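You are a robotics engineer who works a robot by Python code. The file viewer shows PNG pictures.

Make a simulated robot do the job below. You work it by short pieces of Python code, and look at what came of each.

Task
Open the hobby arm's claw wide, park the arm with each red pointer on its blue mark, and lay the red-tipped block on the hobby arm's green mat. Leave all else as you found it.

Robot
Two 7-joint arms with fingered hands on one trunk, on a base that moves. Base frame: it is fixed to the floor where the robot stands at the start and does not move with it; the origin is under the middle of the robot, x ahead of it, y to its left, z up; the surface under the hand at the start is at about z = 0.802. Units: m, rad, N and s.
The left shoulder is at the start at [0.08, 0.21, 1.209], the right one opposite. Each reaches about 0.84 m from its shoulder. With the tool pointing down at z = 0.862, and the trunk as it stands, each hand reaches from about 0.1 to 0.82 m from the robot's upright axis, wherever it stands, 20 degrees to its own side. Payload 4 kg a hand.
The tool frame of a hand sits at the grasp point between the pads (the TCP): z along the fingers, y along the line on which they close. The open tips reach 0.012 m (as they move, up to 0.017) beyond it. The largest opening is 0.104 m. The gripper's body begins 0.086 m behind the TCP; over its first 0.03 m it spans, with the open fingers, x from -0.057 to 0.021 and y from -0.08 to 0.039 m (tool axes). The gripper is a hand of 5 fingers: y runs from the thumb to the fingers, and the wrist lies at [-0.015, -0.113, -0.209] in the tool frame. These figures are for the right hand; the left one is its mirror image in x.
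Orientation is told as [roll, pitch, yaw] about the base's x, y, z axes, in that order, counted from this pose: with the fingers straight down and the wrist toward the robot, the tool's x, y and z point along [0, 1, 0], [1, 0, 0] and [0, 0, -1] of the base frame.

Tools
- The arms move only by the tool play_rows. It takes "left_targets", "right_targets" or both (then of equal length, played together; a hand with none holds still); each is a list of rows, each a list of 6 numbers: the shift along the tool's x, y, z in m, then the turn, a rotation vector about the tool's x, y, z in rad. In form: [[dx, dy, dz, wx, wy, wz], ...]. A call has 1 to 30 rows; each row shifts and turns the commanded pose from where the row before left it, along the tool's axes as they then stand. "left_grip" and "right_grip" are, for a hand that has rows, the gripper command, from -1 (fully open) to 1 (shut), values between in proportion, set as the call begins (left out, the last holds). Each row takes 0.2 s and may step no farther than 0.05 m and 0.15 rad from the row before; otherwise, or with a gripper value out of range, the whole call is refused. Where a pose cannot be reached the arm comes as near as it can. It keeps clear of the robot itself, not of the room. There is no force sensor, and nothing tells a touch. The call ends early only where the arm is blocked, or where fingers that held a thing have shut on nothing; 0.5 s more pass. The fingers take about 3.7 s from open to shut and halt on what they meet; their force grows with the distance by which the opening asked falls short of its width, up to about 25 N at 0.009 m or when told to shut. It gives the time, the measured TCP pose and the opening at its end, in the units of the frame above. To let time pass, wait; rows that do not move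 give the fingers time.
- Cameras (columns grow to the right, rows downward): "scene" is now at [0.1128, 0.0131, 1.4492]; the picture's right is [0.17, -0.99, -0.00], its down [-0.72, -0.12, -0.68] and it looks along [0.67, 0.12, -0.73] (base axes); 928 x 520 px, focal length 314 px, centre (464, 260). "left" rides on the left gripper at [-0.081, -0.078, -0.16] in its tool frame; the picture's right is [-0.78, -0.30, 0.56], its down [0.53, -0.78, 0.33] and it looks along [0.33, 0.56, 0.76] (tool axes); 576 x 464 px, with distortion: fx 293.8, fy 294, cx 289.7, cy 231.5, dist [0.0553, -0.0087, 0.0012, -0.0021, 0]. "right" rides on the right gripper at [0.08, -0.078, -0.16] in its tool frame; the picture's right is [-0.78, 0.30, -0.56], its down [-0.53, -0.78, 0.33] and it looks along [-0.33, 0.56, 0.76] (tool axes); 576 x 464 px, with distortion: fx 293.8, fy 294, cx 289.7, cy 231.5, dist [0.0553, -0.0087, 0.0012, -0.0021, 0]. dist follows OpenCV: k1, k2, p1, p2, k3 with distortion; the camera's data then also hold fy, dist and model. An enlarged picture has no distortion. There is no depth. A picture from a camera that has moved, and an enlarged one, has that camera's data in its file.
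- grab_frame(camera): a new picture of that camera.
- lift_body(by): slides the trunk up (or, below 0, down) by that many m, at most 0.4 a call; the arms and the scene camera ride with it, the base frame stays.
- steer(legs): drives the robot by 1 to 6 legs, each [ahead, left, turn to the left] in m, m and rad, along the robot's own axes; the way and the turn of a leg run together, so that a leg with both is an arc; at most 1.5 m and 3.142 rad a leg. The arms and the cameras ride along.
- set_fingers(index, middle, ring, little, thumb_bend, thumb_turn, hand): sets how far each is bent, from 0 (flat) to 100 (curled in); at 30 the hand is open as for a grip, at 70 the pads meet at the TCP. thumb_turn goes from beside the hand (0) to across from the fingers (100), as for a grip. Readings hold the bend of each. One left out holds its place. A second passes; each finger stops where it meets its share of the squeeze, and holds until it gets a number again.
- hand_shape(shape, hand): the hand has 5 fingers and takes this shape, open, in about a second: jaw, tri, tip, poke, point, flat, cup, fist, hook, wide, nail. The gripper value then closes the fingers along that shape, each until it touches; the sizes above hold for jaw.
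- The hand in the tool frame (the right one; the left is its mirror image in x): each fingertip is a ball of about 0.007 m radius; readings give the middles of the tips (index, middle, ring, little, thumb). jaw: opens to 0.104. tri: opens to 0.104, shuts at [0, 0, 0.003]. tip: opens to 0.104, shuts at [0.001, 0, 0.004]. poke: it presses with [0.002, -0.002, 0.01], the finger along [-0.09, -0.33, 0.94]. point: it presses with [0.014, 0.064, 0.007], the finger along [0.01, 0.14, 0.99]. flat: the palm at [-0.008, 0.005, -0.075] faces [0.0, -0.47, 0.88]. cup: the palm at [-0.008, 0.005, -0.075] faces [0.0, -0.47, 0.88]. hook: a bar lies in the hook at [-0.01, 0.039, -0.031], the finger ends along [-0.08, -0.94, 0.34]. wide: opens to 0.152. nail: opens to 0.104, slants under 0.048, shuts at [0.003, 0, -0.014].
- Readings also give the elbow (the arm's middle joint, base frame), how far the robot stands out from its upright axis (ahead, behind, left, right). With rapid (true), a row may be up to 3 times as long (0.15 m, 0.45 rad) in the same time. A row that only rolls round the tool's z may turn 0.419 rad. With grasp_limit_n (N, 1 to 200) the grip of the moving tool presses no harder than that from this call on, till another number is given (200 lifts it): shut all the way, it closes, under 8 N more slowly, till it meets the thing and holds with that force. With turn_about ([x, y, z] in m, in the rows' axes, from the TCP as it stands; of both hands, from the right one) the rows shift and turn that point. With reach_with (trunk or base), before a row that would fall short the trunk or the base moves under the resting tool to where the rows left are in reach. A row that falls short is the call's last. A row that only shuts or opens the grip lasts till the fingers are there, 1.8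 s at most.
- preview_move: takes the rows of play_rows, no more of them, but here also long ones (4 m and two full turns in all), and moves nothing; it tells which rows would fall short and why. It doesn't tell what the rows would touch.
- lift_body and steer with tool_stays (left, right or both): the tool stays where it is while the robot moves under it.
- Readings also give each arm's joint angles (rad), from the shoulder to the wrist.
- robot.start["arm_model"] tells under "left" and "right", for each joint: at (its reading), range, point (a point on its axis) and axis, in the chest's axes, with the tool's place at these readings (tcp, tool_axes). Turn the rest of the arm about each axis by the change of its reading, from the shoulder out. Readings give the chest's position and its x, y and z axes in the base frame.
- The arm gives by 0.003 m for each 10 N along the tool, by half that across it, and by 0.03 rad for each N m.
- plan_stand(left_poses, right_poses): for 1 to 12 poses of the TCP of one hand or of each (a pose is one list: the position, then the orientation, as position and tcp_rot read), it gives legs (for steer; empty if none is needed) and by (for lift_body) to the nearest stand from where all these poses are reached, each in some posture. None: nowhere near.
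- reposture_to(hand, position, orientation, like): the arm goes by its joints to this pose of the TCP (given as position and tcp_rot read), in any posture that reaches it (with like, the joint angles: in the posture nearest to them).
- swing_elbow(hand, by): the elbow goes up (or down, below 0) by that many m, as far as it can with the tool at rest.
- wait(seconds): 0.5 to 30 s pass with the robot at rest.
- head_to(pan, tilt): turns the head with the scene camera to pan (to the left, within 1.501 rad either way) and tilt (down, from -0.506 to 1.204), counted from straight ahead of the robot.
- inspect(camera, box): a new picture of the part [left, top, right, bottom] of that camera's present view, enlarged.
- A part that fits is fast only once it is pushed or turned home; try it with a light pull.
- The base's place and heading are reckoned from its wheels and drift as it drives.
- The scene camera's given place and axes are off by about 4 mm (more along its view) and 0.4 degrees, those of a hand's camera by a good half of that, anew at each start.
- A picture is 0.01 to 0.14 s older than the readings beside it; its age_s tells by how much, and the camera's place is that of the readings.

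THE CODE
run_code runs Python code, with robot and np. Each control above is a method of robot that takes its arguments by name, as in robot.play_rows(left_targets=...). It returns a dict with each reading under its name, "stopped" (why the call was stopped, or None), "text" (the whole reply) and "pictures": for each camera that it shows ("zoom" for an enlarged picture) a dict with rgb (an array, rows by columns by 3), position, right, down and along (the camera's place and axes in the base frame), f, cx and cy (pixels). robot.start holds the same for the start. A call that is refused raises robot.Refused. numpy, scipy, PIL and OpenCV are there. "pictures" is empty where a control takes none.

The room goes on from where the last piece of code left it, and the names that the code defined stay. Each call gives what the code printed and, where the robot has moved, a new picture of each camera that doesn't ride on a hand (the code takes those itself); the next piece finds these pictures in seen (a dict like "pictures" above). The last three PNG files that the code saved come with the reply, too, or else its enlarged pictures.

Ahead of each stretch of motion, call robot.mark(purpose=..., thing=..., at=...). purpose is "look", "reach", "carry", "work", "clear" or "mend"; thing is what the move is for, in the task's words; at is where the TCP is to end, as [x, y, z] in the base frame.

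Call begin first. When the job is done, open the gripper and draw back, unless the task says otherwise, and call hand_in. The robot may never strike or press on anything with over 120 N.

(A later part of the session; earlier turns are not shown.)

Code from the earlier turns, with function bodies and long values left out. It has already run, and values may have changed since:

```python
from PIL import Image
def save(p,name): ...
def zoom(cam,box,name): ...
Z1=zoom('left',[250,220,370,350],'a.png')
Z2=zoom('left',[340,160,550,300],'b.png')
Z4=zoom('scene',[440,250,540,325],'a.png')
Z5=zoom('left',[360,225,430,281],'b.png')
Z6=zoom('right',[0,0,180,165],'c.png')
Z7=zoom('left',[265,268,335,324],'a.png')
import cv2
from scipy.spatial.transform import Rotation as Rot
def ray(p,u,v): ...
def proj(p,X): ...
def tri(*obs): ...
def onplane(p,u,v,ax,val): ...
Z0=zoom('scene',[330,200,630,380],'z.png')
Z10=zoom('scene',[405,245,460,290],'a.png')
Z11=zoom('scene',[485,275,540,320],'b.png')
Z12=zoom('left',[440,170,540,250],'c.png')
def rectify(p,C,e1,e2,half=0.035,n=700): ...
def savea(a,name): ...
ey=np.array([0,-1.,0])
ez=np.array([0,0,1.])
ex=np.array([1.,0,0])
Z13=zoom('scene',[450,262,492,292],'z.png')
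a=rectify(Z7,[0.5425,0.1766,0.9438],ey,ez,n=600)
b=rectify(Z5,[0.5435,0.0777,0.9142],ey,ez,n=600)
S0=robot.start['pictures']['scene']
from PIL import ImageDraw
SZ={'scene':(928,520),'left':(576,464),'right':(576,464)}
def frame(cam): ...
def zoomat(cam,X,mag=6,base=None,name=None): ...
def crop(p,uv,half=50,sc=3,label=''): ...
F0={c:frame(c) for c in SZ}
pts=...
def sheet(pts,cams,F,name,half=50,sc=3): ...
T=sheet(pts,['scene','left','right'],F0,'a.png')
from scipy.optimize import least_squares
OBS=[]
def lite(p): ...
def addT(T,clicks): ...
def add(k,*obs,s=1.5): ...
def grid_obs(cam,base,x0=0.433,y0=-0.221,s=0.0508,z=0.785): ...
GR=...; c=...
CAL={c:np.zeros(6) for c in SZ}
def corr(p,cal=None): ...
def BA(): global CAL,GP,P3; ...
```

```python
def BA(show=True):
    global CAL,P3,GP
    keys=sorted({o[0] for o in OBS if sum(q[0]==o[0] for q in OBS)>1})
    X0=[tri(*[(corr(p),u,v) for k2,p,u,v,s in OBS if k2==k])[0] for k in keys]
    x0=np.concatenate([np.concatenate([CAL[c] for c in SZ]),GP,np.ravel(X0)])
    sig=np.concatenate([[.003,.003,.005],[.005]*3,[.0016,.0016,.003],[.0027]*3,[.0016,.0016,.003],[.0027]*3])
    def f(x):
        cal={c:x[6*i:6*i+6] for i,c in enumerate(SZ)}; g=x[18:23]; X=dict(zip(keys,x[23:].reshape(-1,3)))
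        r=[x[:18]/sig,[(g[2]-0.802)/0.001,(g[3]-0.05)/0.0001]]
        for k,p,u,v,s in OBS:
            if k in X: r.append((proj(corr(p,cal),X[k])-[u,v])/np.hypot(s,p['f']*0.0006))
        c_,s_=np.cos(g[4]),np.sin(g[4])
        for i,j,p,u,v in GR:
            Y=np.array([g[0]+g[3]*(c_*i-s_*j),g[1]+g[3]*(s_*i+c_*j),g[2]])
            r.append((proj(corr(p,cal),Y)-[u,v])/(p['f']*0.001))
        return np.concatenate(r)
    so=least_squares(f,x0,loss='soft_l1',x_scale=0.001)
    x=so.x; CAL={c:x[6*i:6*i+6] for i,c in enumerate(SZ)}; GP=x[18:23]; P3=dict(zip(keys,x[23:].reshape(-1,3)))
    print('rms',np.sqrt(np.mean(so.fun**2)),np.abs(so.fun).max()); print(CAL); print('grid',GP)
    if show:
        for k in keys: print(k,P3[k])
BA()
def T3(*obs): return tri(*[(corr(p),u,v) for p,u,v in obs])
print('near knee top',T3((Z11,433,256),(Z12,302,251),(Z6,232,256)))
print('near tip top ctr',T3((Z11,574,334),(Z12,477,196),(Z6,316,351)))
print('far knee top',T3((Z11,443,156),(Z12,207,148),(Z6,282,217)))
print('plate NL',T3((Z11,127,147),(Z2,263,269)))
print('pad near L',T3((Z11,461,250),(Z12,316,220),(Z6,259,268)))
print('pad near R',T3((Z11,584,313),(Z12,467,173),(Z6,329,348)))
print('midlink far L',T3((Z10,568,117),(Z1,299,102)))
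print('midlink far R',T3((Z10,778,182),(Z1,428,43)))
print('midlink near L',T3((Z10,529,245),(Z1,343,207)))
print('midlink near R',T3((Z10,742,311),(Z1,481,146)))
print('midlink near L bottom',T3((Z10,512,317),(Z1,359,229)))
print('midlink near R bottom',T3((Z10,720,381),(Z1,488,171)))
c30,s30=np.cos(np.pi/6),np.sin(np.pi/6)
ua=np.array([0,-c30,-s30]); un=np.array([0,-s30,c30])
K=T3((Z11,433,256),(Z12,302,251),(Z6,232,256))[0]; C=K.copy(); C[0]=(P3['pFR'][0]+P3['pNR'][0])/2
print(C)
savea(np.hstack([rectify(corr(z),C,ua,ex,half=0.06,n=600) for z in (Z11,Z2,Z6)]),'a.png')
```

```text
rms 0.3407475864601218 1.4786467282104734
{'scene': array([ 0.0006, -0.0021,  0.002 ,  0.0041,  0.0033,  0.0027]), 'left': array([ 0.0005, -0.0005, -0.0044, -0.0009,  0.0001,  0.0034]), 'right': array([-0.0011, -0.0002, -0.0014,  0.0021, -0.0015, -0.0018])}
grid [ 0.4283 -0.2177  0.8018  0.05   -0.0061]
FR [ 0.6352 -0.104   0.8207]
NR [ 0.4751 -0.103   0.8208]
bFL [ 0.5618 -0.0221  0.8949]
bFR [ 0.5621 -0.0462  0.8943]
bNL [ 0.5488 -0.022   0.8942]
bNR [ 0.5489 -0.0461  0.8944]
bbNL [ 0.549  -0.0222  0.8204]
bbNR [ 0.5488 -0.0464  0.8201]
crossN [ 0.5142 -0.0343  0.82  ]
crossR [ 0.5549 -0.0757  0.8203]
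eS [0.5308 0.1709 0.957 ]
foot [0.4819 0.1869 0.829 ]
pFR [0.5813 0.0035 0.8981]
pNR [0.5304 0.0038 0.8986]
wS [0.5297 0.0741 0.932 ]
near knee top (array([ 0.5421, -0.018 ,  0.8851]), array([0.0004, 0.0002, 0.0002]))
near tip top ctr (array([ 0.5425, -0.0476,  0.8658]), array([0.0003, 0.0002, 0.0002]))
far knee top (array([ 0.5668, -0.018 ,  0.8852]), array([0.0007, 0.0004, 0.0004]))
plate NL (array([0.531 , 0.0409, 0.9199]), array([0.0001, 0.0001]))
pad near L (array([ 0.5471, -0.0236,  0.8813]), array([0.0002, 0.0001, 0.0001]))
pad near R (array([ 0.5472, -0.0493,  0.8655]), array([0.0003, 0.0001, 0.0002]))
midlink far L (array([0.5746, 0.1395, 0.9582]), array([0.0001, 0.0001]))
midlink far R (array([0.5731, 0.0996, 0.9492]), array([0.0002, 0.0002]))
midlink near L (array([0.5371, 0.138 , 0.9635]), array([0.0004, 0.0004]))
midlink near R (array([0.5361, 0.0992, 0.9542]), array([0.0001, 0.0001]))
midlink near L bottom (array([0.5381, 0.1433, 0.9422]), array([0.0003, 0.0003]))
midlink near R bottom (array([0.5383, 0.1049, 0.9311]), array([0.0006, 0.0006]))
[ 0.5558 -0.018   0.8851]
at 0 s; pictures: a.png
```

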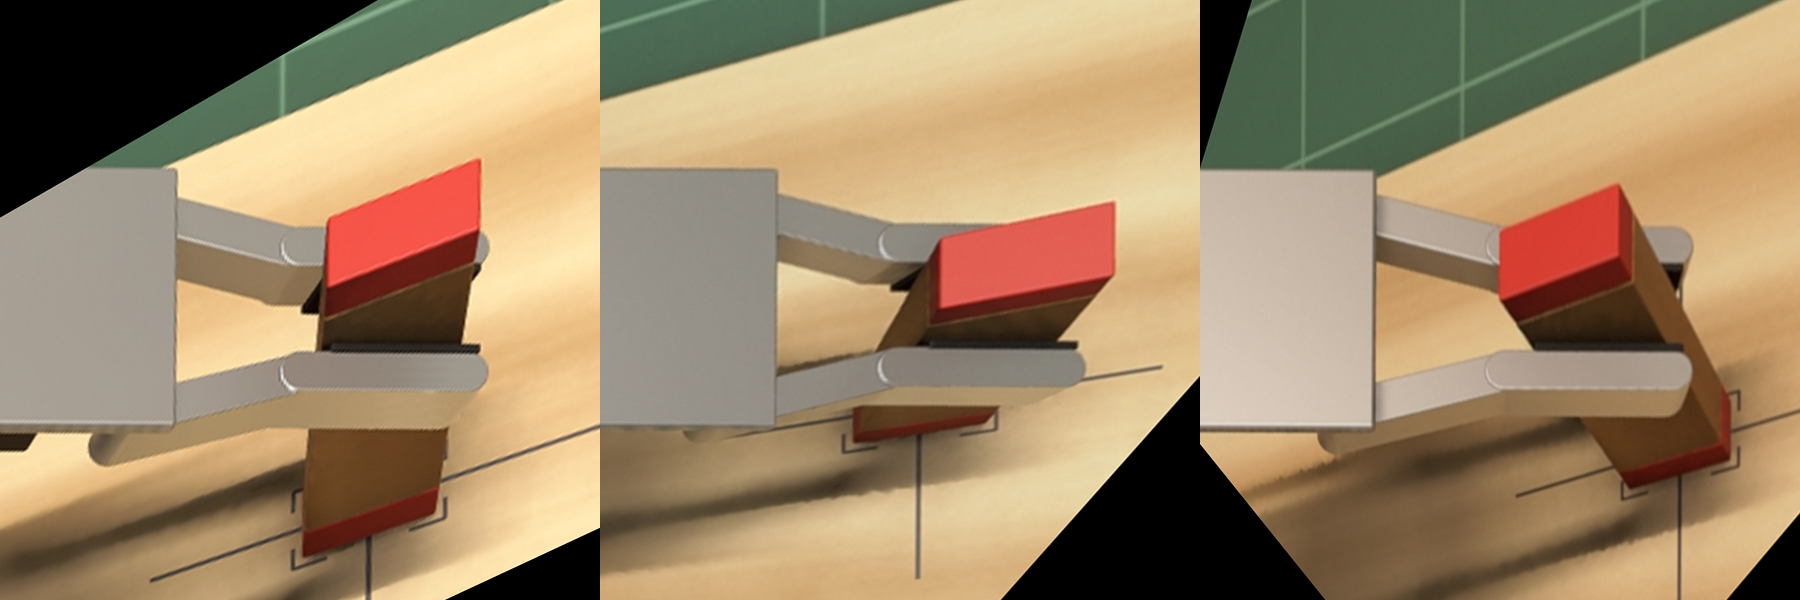

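```python
from scipy.spatial.transform import Slerp
RT0=np.array([[0,1,0],[1,0,0],[0,0,-1.]]).T
def pose_of(r,h): return np.array(r[h+'_position'],float), Rot.from_euler('xyz',r[h+'_tcp_rot']).as_matrix()@RT0
def rpy(R): return Rot.from_matrix(R@RT0.T).as_euler('xyz')
CMD={h:pose_of(robot.start,h) for h in('left','right')}
LAST=robot.start
def rows_from(P0,poses):
    rows=[];p,R=P0
    for q,S in poses:
        rows.append([float(v) for v in np.concatenate([R.T@(q-p),Rot.from_matrix(R.T@S).as_rotvec()])]); p,R=q,S
    return rows
def ease(n,a=0.25):
    t=np.linspace(0,1,n+1)[1:]; v=1/(1-a)
    return np.where(t<a,v*t*t/(2*a),np.where(t>1-a,1-v*(1-t)**2/(2*a),v*(t-a/2)))
def line(P0,P1,n,via=None,e=True):
    s=ease(n) if e else np.linspace(0,1,n+1)[1:]; s=np.clip(s,0,1)
    sl=Slerp([0,1],Rot.from_matrix([P0[1],P1[1]]))
    cp=[P0[0]]+[np.asarray(v,float) for v in (via or [])]+[P1[0]]
    def bez(t):
        c=list(cp)
        while len(c)>1: c=[(1-t)*a+t*b for a,b in zip(c,c[1:])]
        return c[0]
    return [(bez(t),sl(t).as_matrix()) for t in s]
def status(r,hands=('left','right')):
    print('t',r['t'],'stopped',r['stopped'])
    for h in hands:
        p,R=pose_of(r,h)
        print(h,p,'err mm',(p-CMD[h][0])*1000,'rot err deg',np.degrees(Rot.from_matrix(R@CMD[h][1].T).as_rotvec()),'w',r[h+'_width'],r[h+'_bend'])
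        print('   q',r[h+'_joint angles'],'elbow',r[h+'_elbow'],'tips',r[h+'_fingertips'])
def play(left=None,right=None,**kw):
    global LAST
    a={}
    if left is not None: a['left_targets']=rows_from(CMD['left'],left)
    if right is not None: a['right_targets']=rows_from(CMD['right'],right)
    r=robot.play_rows(**a,**kw); LAST=r
    if left is not None: CMD['left']=left[-1]
    if right is not None: CMD['right']=right[-1]
    status(r)
    if r['stopped']: print(r['text'])
    return r
def prev(left=None,right=None):
    a={}
    if left is not None: a['left_targets']=rows_from(CMD['left'],left)
    if right is not None: a['right_targets']=rows_from(CMD['right'],right)
    print(robot.preview_move(**a)['text'])
rad=np.radians
# hobby arm model: base axis B, shoulder S, link lengths
HM=dict(B=np.array([0.5567,0.262]),Sz=0.9045,Sr=0.0,L1=0.105,L2=0.100,yaw0=-0.006)
def hframes(b,a1,a2,a3):
    Rz=Rot.from_euler('z',HM['yaw0']+rad(b)).as_matrix()
    X=Rz@ex; f=Rz@ey
    U=lambda a:np.cos(rad(a))*f+np.sin(rad(a))*ez
    S=np.array([*HM['B'],HM['Sz']])+HM['Sr']*f; E=S+HM['L1']*U(a1); W=E+HM['L2']*U(a2)
    return dict(X=X,f=f,S=S,E=E,W=W,u1=U(a1),n1=U(a1+90),u2=U(a2),n2=U(a2+90),u3=U(a3),n3=U(a3+90))
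PHI=rad(15); GS=0.058
def lgrip(b,a1,a2,back=0.0):
    H=hframes(b,a1,a2,0)
    z=np.cos(PHI)*H['X']-np.sin(PHI)*H['n2']; y=np.sin(PHI)*H['X']+np.cos(PHI)*H['n2']
    return H['E']+GS*H['u2']-(0.003+back)*z, np.stack([-H['u2'],y,z],1)
H=hframes(0,30,-15,-30); print(H['E'],H['W'],np.linalg.det(lgrip(0,30,-15)[1]))
prev(left=[lgrip(0,30,-15,0.09),lgrip(0,30,-15),lgrip(0,30,30),lgrip(-45,45,45),lgrip(-45,75,75),lgrip(-45,90,90),lgrip(-45,90,90,0.1)])
Rlean=lambda d: Rot.from_euler('x',rad(d)).as_matrix()@RT0
print(Rlean(20))
TH=np.array([0.0001,-0.0593,0.0026])
def thumb_pose(X,d=20): 
    R=Rlean(d); return np.asarray(X)-R@TH,R
Tin=np.array([0.555,-0.005,0.8855])
prev(right=[thumb_pose(Tin-0.04*Rlean(20)[:,2]),thumb_pose(Tin),thumb_pose(Tin+[0.02,0,0]),(H['W']+0.034*H['u3'],Rlean(30)),(H['W']+0.034*H['f'],Rlean(0))])
```

```text
[0.5562 0.1711 0.957 ] [0.5556 0.0745 0.9311] 1.0000000000000002
left hand would fall short: row 4, 5, 6, 7 (row 4: joint 7 at its end (1 is at the shoulder); short by 0.049 m and 0.367 rad; another posture of the arm reaches the last pose; with reach_with the robot looks for a place from which the rows are in reach)
left fingertips at the last pose, as now bent (base frame): [[0.556, 0.378, 1.075], [0.557, 0.378, 1.058], [0.556, 0.382, 1.041], [0.544, 0.397, 1.026], [0.454, 0.321, 1.069]]
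[[ 0.      1.      0.    ]
 [ 0.9397  0.      0.342 ]
 [ 0.342   0.     -0.9397]]
every row is in reach
right fingertips at the last pose, as now bent (base frame): [[0.612, 0.047, 0.929], [0.613, 0.03, 0.928], [0.613, 0.013, 0.932], [0.611, -0.002, 0.951], [0.495, 0.041, 0.93]]
at 0 s; pictures: scene
```

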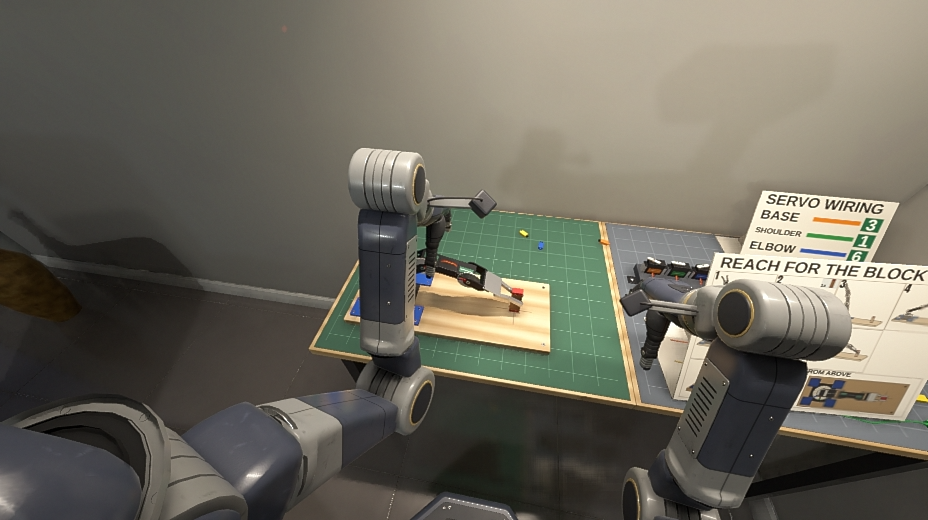

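```python
AM=robot.start['arm_model']
def chest(r): return np.array(r['chest position']),np.array(r['chest axes']).T
def fk(h,q,ch=None):
    m=AM[h]; R=np.eye(3); t=np.zeros(3); pts=[]
    for i in range(7):
        a=np.array(m['axis'][i]); a/=np.linalg.norm(a); c=np.array(m['point'][i]); pts.append(R@c+t)
        Q=Rot.from_rotvec(a*(q[i]-m['at'][i])).as_matrix()
        t=R@(c-Q@c)+t; R=R@Q
    cp,cR=ch or chest(LAST)
    return cp+cR@(R@np.array(m['tcp'])+t), cR@R@np.array(m['tool_axes']).T, np.array([cp+cR@x for x in pts])
def ik(h,P,q0,ch=None,w=0.01):
    lo,hi=np.array(AM[h]['range']).T; q0=np.clip(q0,lo+1e-4,hi-1e-4)
    def f(q):
        p,R,_=fk(h,q,ch); return np.concatenate([(p-P[0])*10,Rot.from_matrix(R@P[1].T).as_rotvec()*2,w*(q-q0)])
    s=least_squares(f,q0,bounds=(lo,hi)); return s.x,np.abs(s.fun[:6]).max()
print(fk('left',LAST['left_joint angles'])[0])
for q0 in ([-0.3,0.1,0.1,1.4,0,0.4,0],[0.6,0.3,1.0,1.4,-0.5,0.5,0.3],[-1.0,-0.3,-0.6,1.4,-0.5,0.5,0.3]):
    q=np.array(q0); print()
    for P in [lgrip(0,30,-15,0.09),lgrip(0,30,-15),lgrip(0,30,10),lgrip(0,30,30),lgrip(-22,37,37),lgrip(-45,45,45),lgrip(-45,60,60),lgrip(-45,75,75),lgrip(-45,90,90),lgrip(-45,90,90,0.1)]:
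        q,e=ik('left',P,q); pts=fk('left',q)[2]; print(q.round(2),round(e,4),'elbow',pts[3].round(3),'wrist',pts[5].round(3))
```

```text
[0.5036 0.1279 1.0502]

[ 0.02 -0.4  -0.27  1.81  0.15  0.54 -0.56] 0.0001 elbow [-0.056  0.213  0.941] wrist [0.235 0.14  0.915]
[ 0.04 -0.1  -0.27  1.53  0.2   0.52 -0.52] 0.0 elbow [0.029 0.213 0.913] wrist [0.322 0.145 0.893]
[ 0.04 -0.08 -0.36  1.57  0.65  0.59 -0.55] 0.0001 elbow [0.036 0.215 0.912] wrist [0.321 0.121 0.911]
[ 0.04 -0.06 -0.41  1.63  0.97  0.65 -0.54] 0.0 elbow [0.042 0.216 0.912] wrist [0.321 0.108 0.931]
[-0.88 -0.36  0.64  1.85  0.55  0.34  0.33] 0.0004 elbow [-0.006  0.294  0.934] wrist [0.282 0.211 0.95 ]
[-1.44 -0.96  1.    1.81  0.62  0.58  1.01] 0.0001 elbow [0.029 0.456 1.046] wrist [0.29  0.328 0.97 ]
[-1.49 -1.05  1.1   1.83  0.79  0.44  1.21] 0.0 elbow [0.041 0.471 1.068] wrist [0.306 0.343 1.005]
[-1.57 -1.15  1.19  1.8   0.91  0.34  1.48] 0.0 elbow [0.059 0.486 1.095] wrist [0.327 0.365 1.033]
[-1.61 -1.15  1.33  1.71  0.4   0.21  2.28] 0.0004 elbow [0.071 0.486 1.092] wrist [0.353 0.39  1.052]
[-1.37 -1.15  1.37  1.63 -0.14  0.5   2.8 ] 0.0002 elbow [0.005 0.476 1.092] wrist [0.304 0.477 1.052]

[ 0.42 -0.47 -0.49  1.81 -0.29  0.55 -0.21] 0.0002 elbow [-0.063  0.157  0.951] wrist [0.235 0.14  0.915]
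[ 0.51 -0.13 -0.68  1.53  0.03  0.51 -0.4 ] 0.0001 elbow [0.026 0.193 0.915] wrist [0.322 0.145 0.893]
[ 0.6  -0.12 -0.85  1.57  0.49  0.55 -0.45] 0.0001 elbow [0.03  0.194 0.914] wrist [0.321 0.121 0.911]
[ 0.65 -0.11 -0.96  1.63  0.85  0.59 -0.47] 0.0001 elbow [0.034 0.196 0.913] wrist [0.321 0.108 0.931]
[-0.55 -0.29  0.42  1.85  0.1   0.3   0.7 ] 0.0007 elbow [-0.014  0.257  0.928] wrist [0.282 0.211 0.95 ]
[-1.33 -0.82  1.06  1.81  0.24  0.51  1.29] 0.0001 elbow [0.008 0.424 1.012] wrist [0.29  0.328 0.97 ]
[-1.42 -0.92  1.17  1.83  0.41  0.36  1.51] 0.0 elbow [0.025 0.447 1.034] wrist [0.306 0.343 1.005]
[-1.53 -1.05  1.26  1.8   0.58  0.27  1.73] 0.0 elbow [0.048 0.472 1.067] wrist [0.327 0.365 1.033]
[-1.61 -1.15  1.33  1.71  0.4   0.21  2.28] 0.0002 elbow [0.071 0.486 1.092] wrist [0.353 0.39  1.052]
[-1.37 -1.15  1.37  1.63 -0.14  0.5   2.8 ] 0.0002 elbow [0.005 0.476 1.092] wrist [0.304 0.477 1.052]

[ 0.21 -0.43 -0.39  1.81 -0.05  0.54 -0.4 ] 0.0002 elbow [-0.061  0.187  0.945] wrist [0.235 0.14  0.915]
[ 0.25 -0.11 -0.45  1.53  0.13  0.51 -0.47] 0.0 elbow [0.028 0.205 0.914] wrist [0.322 0.145 0.893]
[ 0.27 -0.09 -0.57  1.57  0.6   0.57 -0.52] 0.0001 elbow [0.034 0.208 0.913] wrist [0.321 0.121 0.911]
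[ 0.28 -0.07 -0.63  1.63  0.94  0.63 -0.52] 0.0 elbow [0.039 0.21  0.912] wrist [0.321 0.108 0.931]
[-0.78 -0.33  0.58  1.85  0.41  0.32  0.45] 0.0005 elbow [-0.009  0.282  0.932] wrist [0.282 0.211 0.95 ]
[-1.4  -0.91  1.02  1.81  0.51  0.55  1.09] 0.0001 elbow [0.022 0.447 1.035] wrist [0.29  0.328 0.97 ]
[-1.47 -1.    1.13  1.83  0.68  0.41  1.3 ] 0.0 elbow [0.035 0.464 1.056] wrist [0.306 0.343 1.005]
[-1.56 -1.13  1.21  1.8   0.84  0.32  1.53] 0.0 elbow [0.056 0.483 1.088] wrist [0.327 0.365 1.033]
[-1.61 -1.15  1.33  1.71  0.4   0.21  2.28] 0.0004 elbow [0.071 0.486 1.092] wrist [0.353 0.39  1.052]
[-1.37 -1.15  1.37  1.63 -0.14  0.5   2.8 ] 0.0002 elbow [0.005 0.476 1.092] wrist [0.304 0.477 1.052]
at 0 s; pictures: none, as the robot has not moved
```

```python
qa=np.array(LAST['left_joint angles']); Ppre=lgrip(0,30,-15,0.11)
qb,e=ik('left',Ppre,np.array([0.0,-0.4,-0.25,1.8,0.15,0.54,-0.55])); print(qb,e,Ppre[0])
tips=np.array(LAST['left_fingertips'])
for t in np.linspace(0,1,11):
    p,R,pts=fk('left',qa+t*(qb-qa)); print(round(t,1),p.round(3),'thumb',(p+R@tips[4]).round(3),'mid',(p+R@tips[1]).round(3),'cam',(p+R@[-.081,-.078,-.16]).round(3),'elb',pts[3].round(3))
```

```text
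[ 0.0014 -0.4702 -0.2755  1.8558  0.1513  0.5603 -0.5742] 5.085375976899605e-06 [0.4466 0.1081 0.9702]
0.0 [0.504 0.128 1.05 ] thumb [0.444 0.128 1.048] mid [0.563 0.139 1.045] cam [0.425 0.047 1.21 ] elb [0.266 0.14  0.985]
0.1 [0.535 0.132 1.028] thumb [0.477 0.137 1.018] mid [0.595 0.138 1.032] cam [0.429 0.046 1.168] elb [0.24  0.156 0.962]
0.2 [0.558 0.13  1.008] thumb [0.503 0.141 0.99 ] mid [0.618 0.13  1.02 ] cam [0.427 0.047 1.126] elb [0.211 0.171 0.942]
0.3 [0.572 0.123 0.99 ] thumb [0.521 0.139 0.966] mid [0.629 0.118 1.01 ] cam [0.42  0.047 1.086] elb [0.178 0.185 0.927]
0.4 [0.577 0.113 0.975] thumb [0.531 0.134 0.945] mid [0.631 0.103 1.002] cam [0.408 0.048 1.048] elb [0.144 0.196 0.917]
0.5 [0.573 0.102 0.963] thumb [0.533 0.126 0.927] mid [0.622 0.089 0.996] cam [0.393 0.048 1.013] elb [0.107 0.206 0.911]
0.6 [0.561 0.093 0.955] thumb [0.526 0.118 0.915] mid [0.604 0.078 0.995] cam [0.373 0.047 0.983] elb [0.07  0.213 0.909]
0.7 [0.541 0.087 0.953] thumb [0.512 0.112 0.907] mid [0.579 0.072 0.998] cam [0.35  0.046 0.958] elb [0.033 0.217 0.913]
0.8 [0.515 0.087 0.955] thumb [0.492 0.11  0.905] mid [0.547 0.075 1.005] cam [0.325 0.044 0.938] elb [-0.004  0.219  0.921]
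0.9 [0.484 0.094 0.961] thumb [0.465 0.113 0.908] mid [0.509 0.085 1.015] cam [0.299 0.042 0.924] elb [-0.04   0.218  0.934]
1.0 [0.447 0.108 0.97 ] thumb [0.433 0.123 0.915] mid [0.467 0.104 1.027] cam [0.271 0.04  0.916] elb [-0.074  0.215  0.951]
at 0 s; pictures: none, as the robot has not moved
```

```python
for back,up in((0.14,0.0),(0.15,0.01),(0.13,0.03),(0.16,0.0)):
    P=lgrip(0,30,-15,back); P=(P[0]+[0,0,up],P[1])
    qb,e=ik('left',P,np.array([0.0,-0.4,-0.25,1.8,0.0,0.54,-0.4])); print(back,up,qb,P[0])
    for t in np.linspace(0.2,0.7,6):
        p,R,pts=fk('left',qa+t*(qb-qa)); print('   thumb',(p+R@tips[4]).round(3),'mid',(p+R@tips[1]).round(3),'palm',(p+R@[0,0,-.075]).round(3))
```

```text
0.14 0.0 [ 0.0742 -0.5917 -0.3226  1.9239  0.0268  0.594  -0.5002] [0.4176 0.1063 0.9777]
   thumb [0.499 0.15  0.985] mid [0.614 0.143 1.015] palm [0.534 0.13  1.074]
   thumb [0.515 0.153 0.959] mid [0.624 0.135 1.003] palm [0.536 0.126 1.05 ]
   thumb [0.522 0.15  0.936] mid [0.623 0.123 0.993] palm [0.529 0.119 1.028]
   thumb [0.52  0.144 0.918] mid [0.611 0.109 0.986] palm [0.514 0.112 1.01 ]
   thumb [0.509 0.135 0.906] mid [0.59  0.097 0.985] palm [0.49  0.104 0.996]
   thumb [0.492 0.126 0.9  ] mid [0.56  0.088 0.989] palm [0.461 0.098 0.988]
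0.15 0.01 [ 0.072  -0.6353 -0.3311  1.9797  0.0189  0.5801 -0.5095] [0.408  0.1057 0.9902]
   thumb [0.497 0.15  0.985] mid [0.611 0.143 1.015] palm [0.531 0.13  1.073]
   thumb [0.51  0.153 0.959] mid [0.619 0.135 1.002] palm [0.531 0.126 1.049]
   thumb [0.515 0.151 0.937] mid [0.616 0.123 0.993] palm [0.523 0.119 1.028]
   thumb [0.512 0.144 0.92 ] mid [0.603 0.108 0.988] palm [0.506 0.111 1.011]
   thumb [0.5   0.135 0.909] mid [0.581 0.095 0.987] palm [0.481 0.103 0.999]
   thumb [0.482 0.125 0.905] mid [0.55  0.086 0.994] palm [0.451 0.097 0.992]
0.13 0.03 [ 0.0999 -0.5691 -0.3503  2.005   0.0299  0.4871 -0.5129] [0.4273 0.1069 1.0052]
   thumb [0.496 0.151 0.99 ] mid [0.611 0.144 1.02 ] palm [0.53  0.131 1.078]
   thumb [0.51  0.154 0.966] mid [0.619 0.137 1.01 ] palm [0.531 0.128 1.057]
   thumb [0.517 0.152 0.947] mid [0.618 0.125 1.003] palm [0.524 0.121 1.038]
   thumb [0.515 0.146 0.932] mid [0.607 0.111 0.999] palm [0.509 0.113 1.023]
   thumb [0.506 0.137 0.923] mid [0.587 0.098 1.001] palm [0.487 0.105 1.012]
   thumb [0.491 0.128 0.92 ] mid [0.559 0.089 1.008] palm [0.46  0.099 1.007]
0.16 0.0 [ 0.0606 -0.6657 -0.3239  1.9642  0.0147  0.6265 -0.509 ] [0.3983 0.1051 0.9827]
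   thumb [0.497 0.15  0.982] mid [0.612 0.142 1.012] palm [0.531 0.13  1.071]
   thumb [0.51  0.153 0.955] mid [0.62  0.134 0.999] palm [0.531 0.125 1.046]
   thumb [0.515 0.15  0.932] mid [0.616 0.121 0.988] palm [0.522 0.118 1.023]
   thumb [0.51  0.143 0.914] mid [0.602 0.107 0.982] palm [0.504 0.11  1.005]
   thumb [0.498 0.134 0.902] mid [0.578 0.094 0.981] palm [0.478 0.102 0.992]
   thumb [0.478 0.124 0.897] mid [0.546 0.084 0.986] palm [0.446 0.096 0.985]
at 0 s; pictures: none, as the robot has not moved
```

```python
Ppre=lgrip(0,30,-15,0.10)
def wristpath(qb0,n=16):
    qb,e=ik('left',Ppre,np.array(qb0)); pa=fk('left',qa)[0]; out=[]; Q=[]
    for t in ease(n):
        ql=qa+t*(qb-qa); tgt=pa+t*(Ppre[0]-pa)
        s=least_squares(lambda x:np.concatenate([(fk('left',np.r_[x,ql[4:]])[0]-tgt)*20,0.02*(x-ql[:4])]),ql[:4])
        q=np.r_[s.x,ql[4:]]; Q.append(q); out.append((CMD['left'][0]+t*(Ppre[0]-CMD['left'][0]),Rot.from_matrix(fk('left',q)[1]).as_matrix()))
    out[-1]=Ppre
    return out,Q
later=[lgrip(0,30,-15),lgrip(0,30,30),lgrip(-22,38,38),lgrip(-45,45,45),lgrip(-45,75,75),lgrip(-45,90,90),lgrip(-45,90,90,0.1)]
for qb0 in ([0.0,-0.4,-0.25,1.8,0.15,0.54,-0.55],[-0.3,-0.4,0.0,1.8,0.5,0.54,-0.8],[0.3,-0.45,-0.4,1.8,-0.15,0.54,-0.3]):
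    path,Q=wristpath(qb0); print(Q[-1]); prev(left=path+later)
path,Q=wristpath([0.0,-0.4,-0.25,1.8,0.15,0.54,-0.55])
for (p,R),q,row in zip(path,Q,rows_from(CMD['left'],path)): print(q.round(2),rpy(R).round(2),(p+R@tips[4]).round(3),(p+R@tips[1]).round(3),np.linalg.norm(row[3:]).round(3))
```

```text
[ 0.0057 -0.4354 -0.273   1.8311  0.1561  0.5504 -0.5692]
every row is in reach
left fingertips at the last pose, as now bent (base frame): [[0.556, 0.378, 1.075], [0.557, 0.378, 1.058], [0.556, 0.382, 1.041], [0.544, 0.397, 1.026], [0.454, 0.321, 1.068]]
[-0.3382 -0.4108 -0.0688  1.8312  0.4772  0.5952 -0.8201]
every row is in reach
left fingertips at the last pose, as now bent (base frame): [[0.556, 0.378, 1.075], [0.558, 0.378, 1.058], [0.556, 0.382, 1.041], [0.544, 0.397, 1.026], [0.454, 0.321, 1.068]]
[ 0.2858 -0.4806 -0.4233  1.8311 -0.16    0.5507 -0.3174]
left hand would fall short: row 20, 21, 22, 23 (row 20: joint 7 at its end (1 is at the shoulder); short by 0.044 m and 0.367 rad; another posture of the arm reaches the last pose; with reach_with the robot looks for a place from which the rows are in reach)
left fingertips at the last pose, as now bent (base frame): [[0.556, 0.378, 1.075], [0.558, 0.378, 1.058], [0.556, 0.382, 1.041], [0.545, 0.397, 1.026], [0.454, 0.321, 1.068]]
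[-0.34  0.77  0.15  1.91 -0.25 -1.98  0.  ] [ 0.01 -0.03 -0.01] [0.447 0.128 1.043] [0.566 0.138 1.044] 0.038
[-0.34  0.69  0.13  1.98 -0.23 -1.9  -0.02] [ 0.03 -0.12 -0.05] [0.446 0.13  1.036] [0.565 0.136 1.047] 0.095
[-0.34  0.58  0.1   2.07 -0.21 -1.77 -0.05] [ 0.08 -0.23 -0.12] [0.446 0.133 1.025] [0.562 0.131 1.05 ] 0.137
[-0.32  0.42  0.06  2.16 -0.18 -1.58 -0.09] [ 0.15 -0.35 -0.21] [0.445 0.136 1.012] [0.557 0.125 1.052] 0.158
[-0.29  0.26  0.02  2.22 -0.15 -1.37 -0.14] [ 0.23 -0.46 -0.31] [0.445 0.139 1.   ] [0.55  0.118 1.052] 0.145
[-0.25  0.12 -0.01  2.25 -0.11 -1.15 -0.19] [ 0.3  -0.54 -0.4 ] [0.445 0.141 0.989] [0.542 0.113 1.051] 0.117
[-0.21 -0.01 -0.04  2.26 -0.08 -0.94 -0.23] [ 0.36 -0.62 -0.47] [0.444 0.142 0.979] [0.535 0.109 1.048] 0.099
[-0.17 -0.13 -0.06  2.25 -0.05 -0.73 -0.28] [ 0.41 -0.69 -0.53] [0.444 0.141 0.969] [0.527 0.106 1.046] 0.088
[-0.14 -0.24 -0.08  2.22 -0.01 -0.52 -0.33] [ 0.45 -0.77 -0.57] [0.443 0.14  0.959] [0.52  0.104 1.043] 0.084
[-0.1  -0.32 -0.11  2.18  0.02 -0.3  -0.38] [ 0.5  -0.85 -0.61] [0.443 0.137 0.949] [0.512 0.103 1.04 ] 0.085
[-0.07 -0.38 -0.14  2.12  0.05 -0.09 -0.43] [ 0.55 -0.93 -0.64] [0.442 0.134 0.939] [0.504 0.103 1.036] 0.09
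[-0.05 -0.43 -0.18  2.04  0.09  0.12 -0.47] [ 0.61 -1.02 -0.67] [0.442 0.131 0.93 ] [0.495 0.103 1.033] 0.096
[-0.02 -0.44 -0.22  1.96  0.12  0.31 -0.52] [ 0.68 -1.1  -0.7 ] [0.442 0.128 0.922] [0.487 0.104 1.03 ] 0.09
[-0.01 -0.44 -0.25  1.89  0.14  0.44 -0.55] [ 0.74 -1.16 -0.74] [0.443 0.125 0.916] [0.481 0.105 1.027] 0.067
[ 0.   -0.44 -0.27  1.85  0.15  0.52 -0.56] [ 0.79 -1.19 -0.76] [0.443 0.124 0.913] [0.478 0.105 1.025] 0.042
[ 0.01 -0.44 -0.27  1.83  0.16  0.55 -0.57] [ 0.8  -1.2  -0.77] [0.443 0.124 0.912] [0.476 0.105 1.025] 0.014
at 0 s; pictures: scene
```

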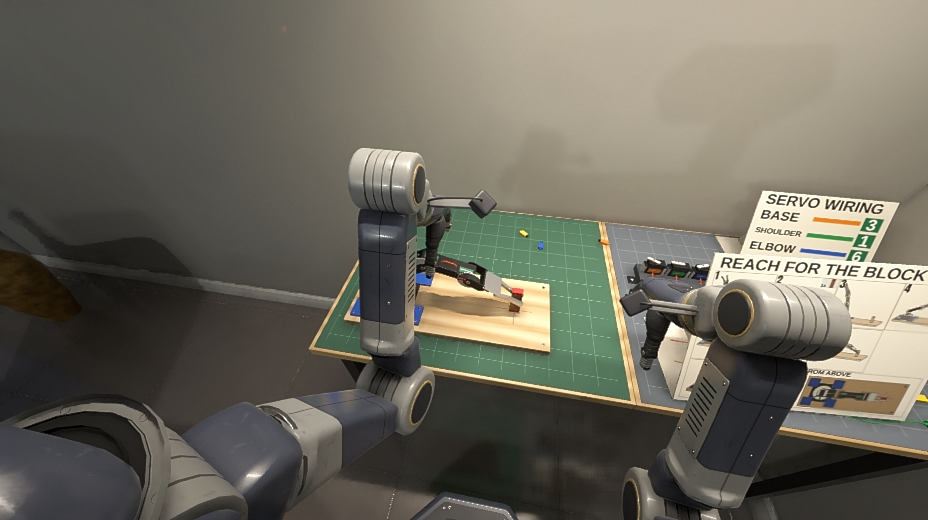

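```python
path,Q=wristpath([-0.15,-0.4,-0.12,1.8,0.32,0.54,-0.68],n=20)
print(max(np.linalg.norm(r[3:]) for r in rows_from(CMD['left'],path)))
txt=robot.preview_move(left_targets=rows_from(CMD['left'],path+later))['text']; print(txt)
if txt.startswith('every row'):
    robot.mark(purpose='reach',thing="hobby arm's forearm",at=[float(v) for v in lgrip(0,30,-15)[0]])
    play(left=path)
    F1={c:frame(c) for c in SZ}
    save(F1['left'],'a.png')
    Za=zoomat('scene',[0.53,0.26,0.88],6,F1['scene'],'b.png')
```

```text
0.12890210073756683
every row is in reach
left fingertips at the last pose, as now bent (base frame): [[0.556, 0.378, 1.075], [0.558, 0.378, 1.058], [0.556, 0.382, 1.041], [0.544, 0.397, 1.026], [0.454, 0.321, 1.069]]
t 4.8 stopped None
left [0.4561 0.1108 0.9685] err mm [-0.1883  2.0563  0.7615] rot err deg [ 0.1024  0.2757 -0.0156] w 0.1038 [30.0, 30.0, 30.0, 30.0, 30.0, 97.0]
   q [0.152, -0.468, -0.347, 1.848, -0.021, 0.536, -0.424] elbow [-0.0723, 0.1951, 0.9496] tips [[-0.0063, 0.0581, 0.0034], [0.0113, 0.0593, 0.005], [0.0279, 0.0594, 0.0006], [0.0429, 0.0571, -0.019], [-0.0002, -0.0591, 0.002]]
right [ 0.4293 -0.2216  0.996 ] err mm [-0.1  0.   0.1] rot err deg [0. 0. 0.] w 0.1037 [30.0, 30.0, 30.0, 30.0, 30.0, 97.0]
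   q [0.209, 0.459, -0.11, 2.203, 0.117, -2.012, -0.009] elbow [0.193, -0.2362, 0.9291] tips [[0.0062, 0.0573, 0.0029], [-0.0108, 0.0582, 0.0031], [-0.0277, 0.0587, 0.0004], [-0.0427, 0.0571, -0.0185], [0.0001, -0.0593, 0.0026]]
at 5 s; pictures: scene, a.png, b.png
```

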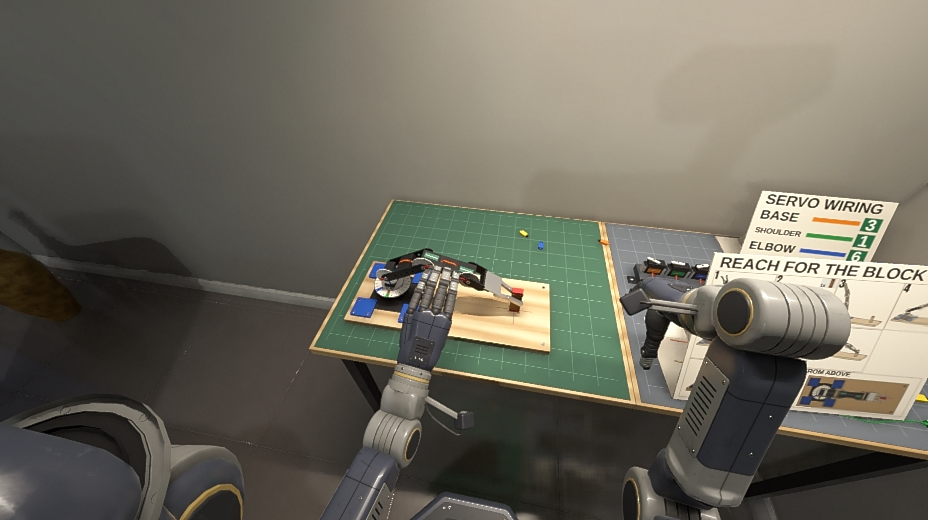

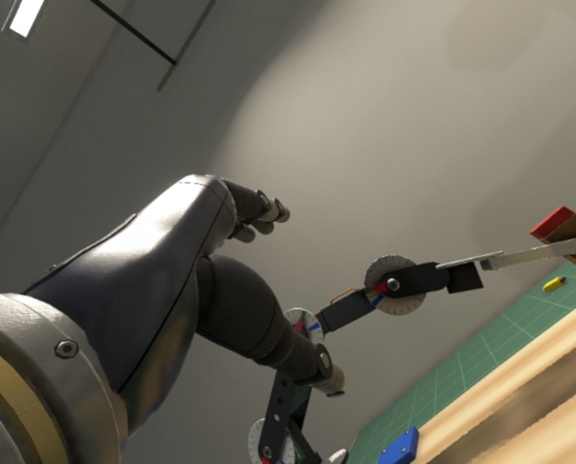

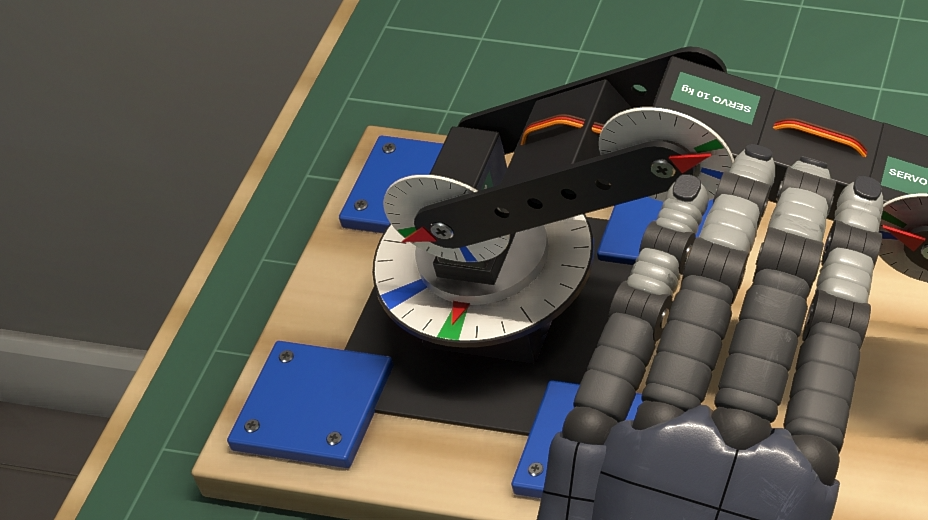

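```python
pts={'sS':[0.531,0.262,0.9045],'eS':P3['eS'],'wS':P3['wS'],'foot':P3['foot'],'pNR':P3['pNR'],'bNL':P3['bNL']}
T=sheet(pts,['scene','left'],F1,'a.png')
Zb=zoom('left',[310,190,576,370],'c.png'); Zb['cam']='left'
a=rectify(corr(Za),[0.5375,0.262,0.9045],ey,ez,half=0.04,n=700)
b=rectify(corr(Za),[0.5567,0.262,0.868],ey,ex,half=0.06,n=700)
savea(np.hstack([a,b]),'b.png')
savea(rectify(corr(Zb),[0.533,0.06,0.92],ey,ez,half=0.12,n=1200)[300:900],'c.png')
print(LAST['text'])
```

```text
t: 4.8
left_position: [0.4561, 0.1108, 0.9685]
left_tcp_rot: [0.797, -1.198, -0.769]
left_width: 0.1038
left_shape: jaw
left_bend: [30.0, 30.0, 30.0, 30.0, 30.0, 97.0]
left_fingertips: [[-0.0063, 0.0581, 0.0034], [0.0113, 0.0593, 0.005], [0.0279, 0.0594, 0.0006], [0.0429, 0.0571, -0.019], [-0.0002, -0.0591, 0.002]]
left_joint angles: [0.152, -0.468, -0.347, 1.848, -0.021, 0.536, -0.424]
left_elbow: [-0.0723, 0.1951, 0.9496]
right_position: [0.4293, -0.2216, 0.996]
right_tcp_rot: [0.0, 0.003, -0.001]
right_width: 0.1037
right_shape: jaw
right_bend: [30.0, 30.0, 30.0, 30.0, 30.0, 97.0]
right_fingertips: [[0.0062, 0.0573, 0.0029], [-0.0108, 0.0582, 0.0031], [-0.0277, 0.0587, 0.0004], [-0.0427, 0.0571, -0.0185], [0.0001, -0.0593, 0.0026]]
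right_joint angles: [0.209, 0.459, -0.11, 2.203, 0.117, -2.012, -0.009]
right_elbow: [0.193, -0.2362, 0.9291]
left joints allow a turn about the tool's z of: [1.571, -0.524]
trunk travel left (down, up): [-0.584, 0.256]
robot x, y, heading: [0.0003, -0.0021, -0.003]
stands out: [0.505, 0.27, 0.283, 0.287]
chest position: [0.0024, -0.0008, 1.2096]
chest axes: [[1.0, 0.0, -0.0014], [0.0, 1.0, 0.0003], [0.0014, -0.0003, 1.0]]
head pan, tilt: [0.171, 0.82]
at 5 s; pictures: a.png, b.png, c.png
```

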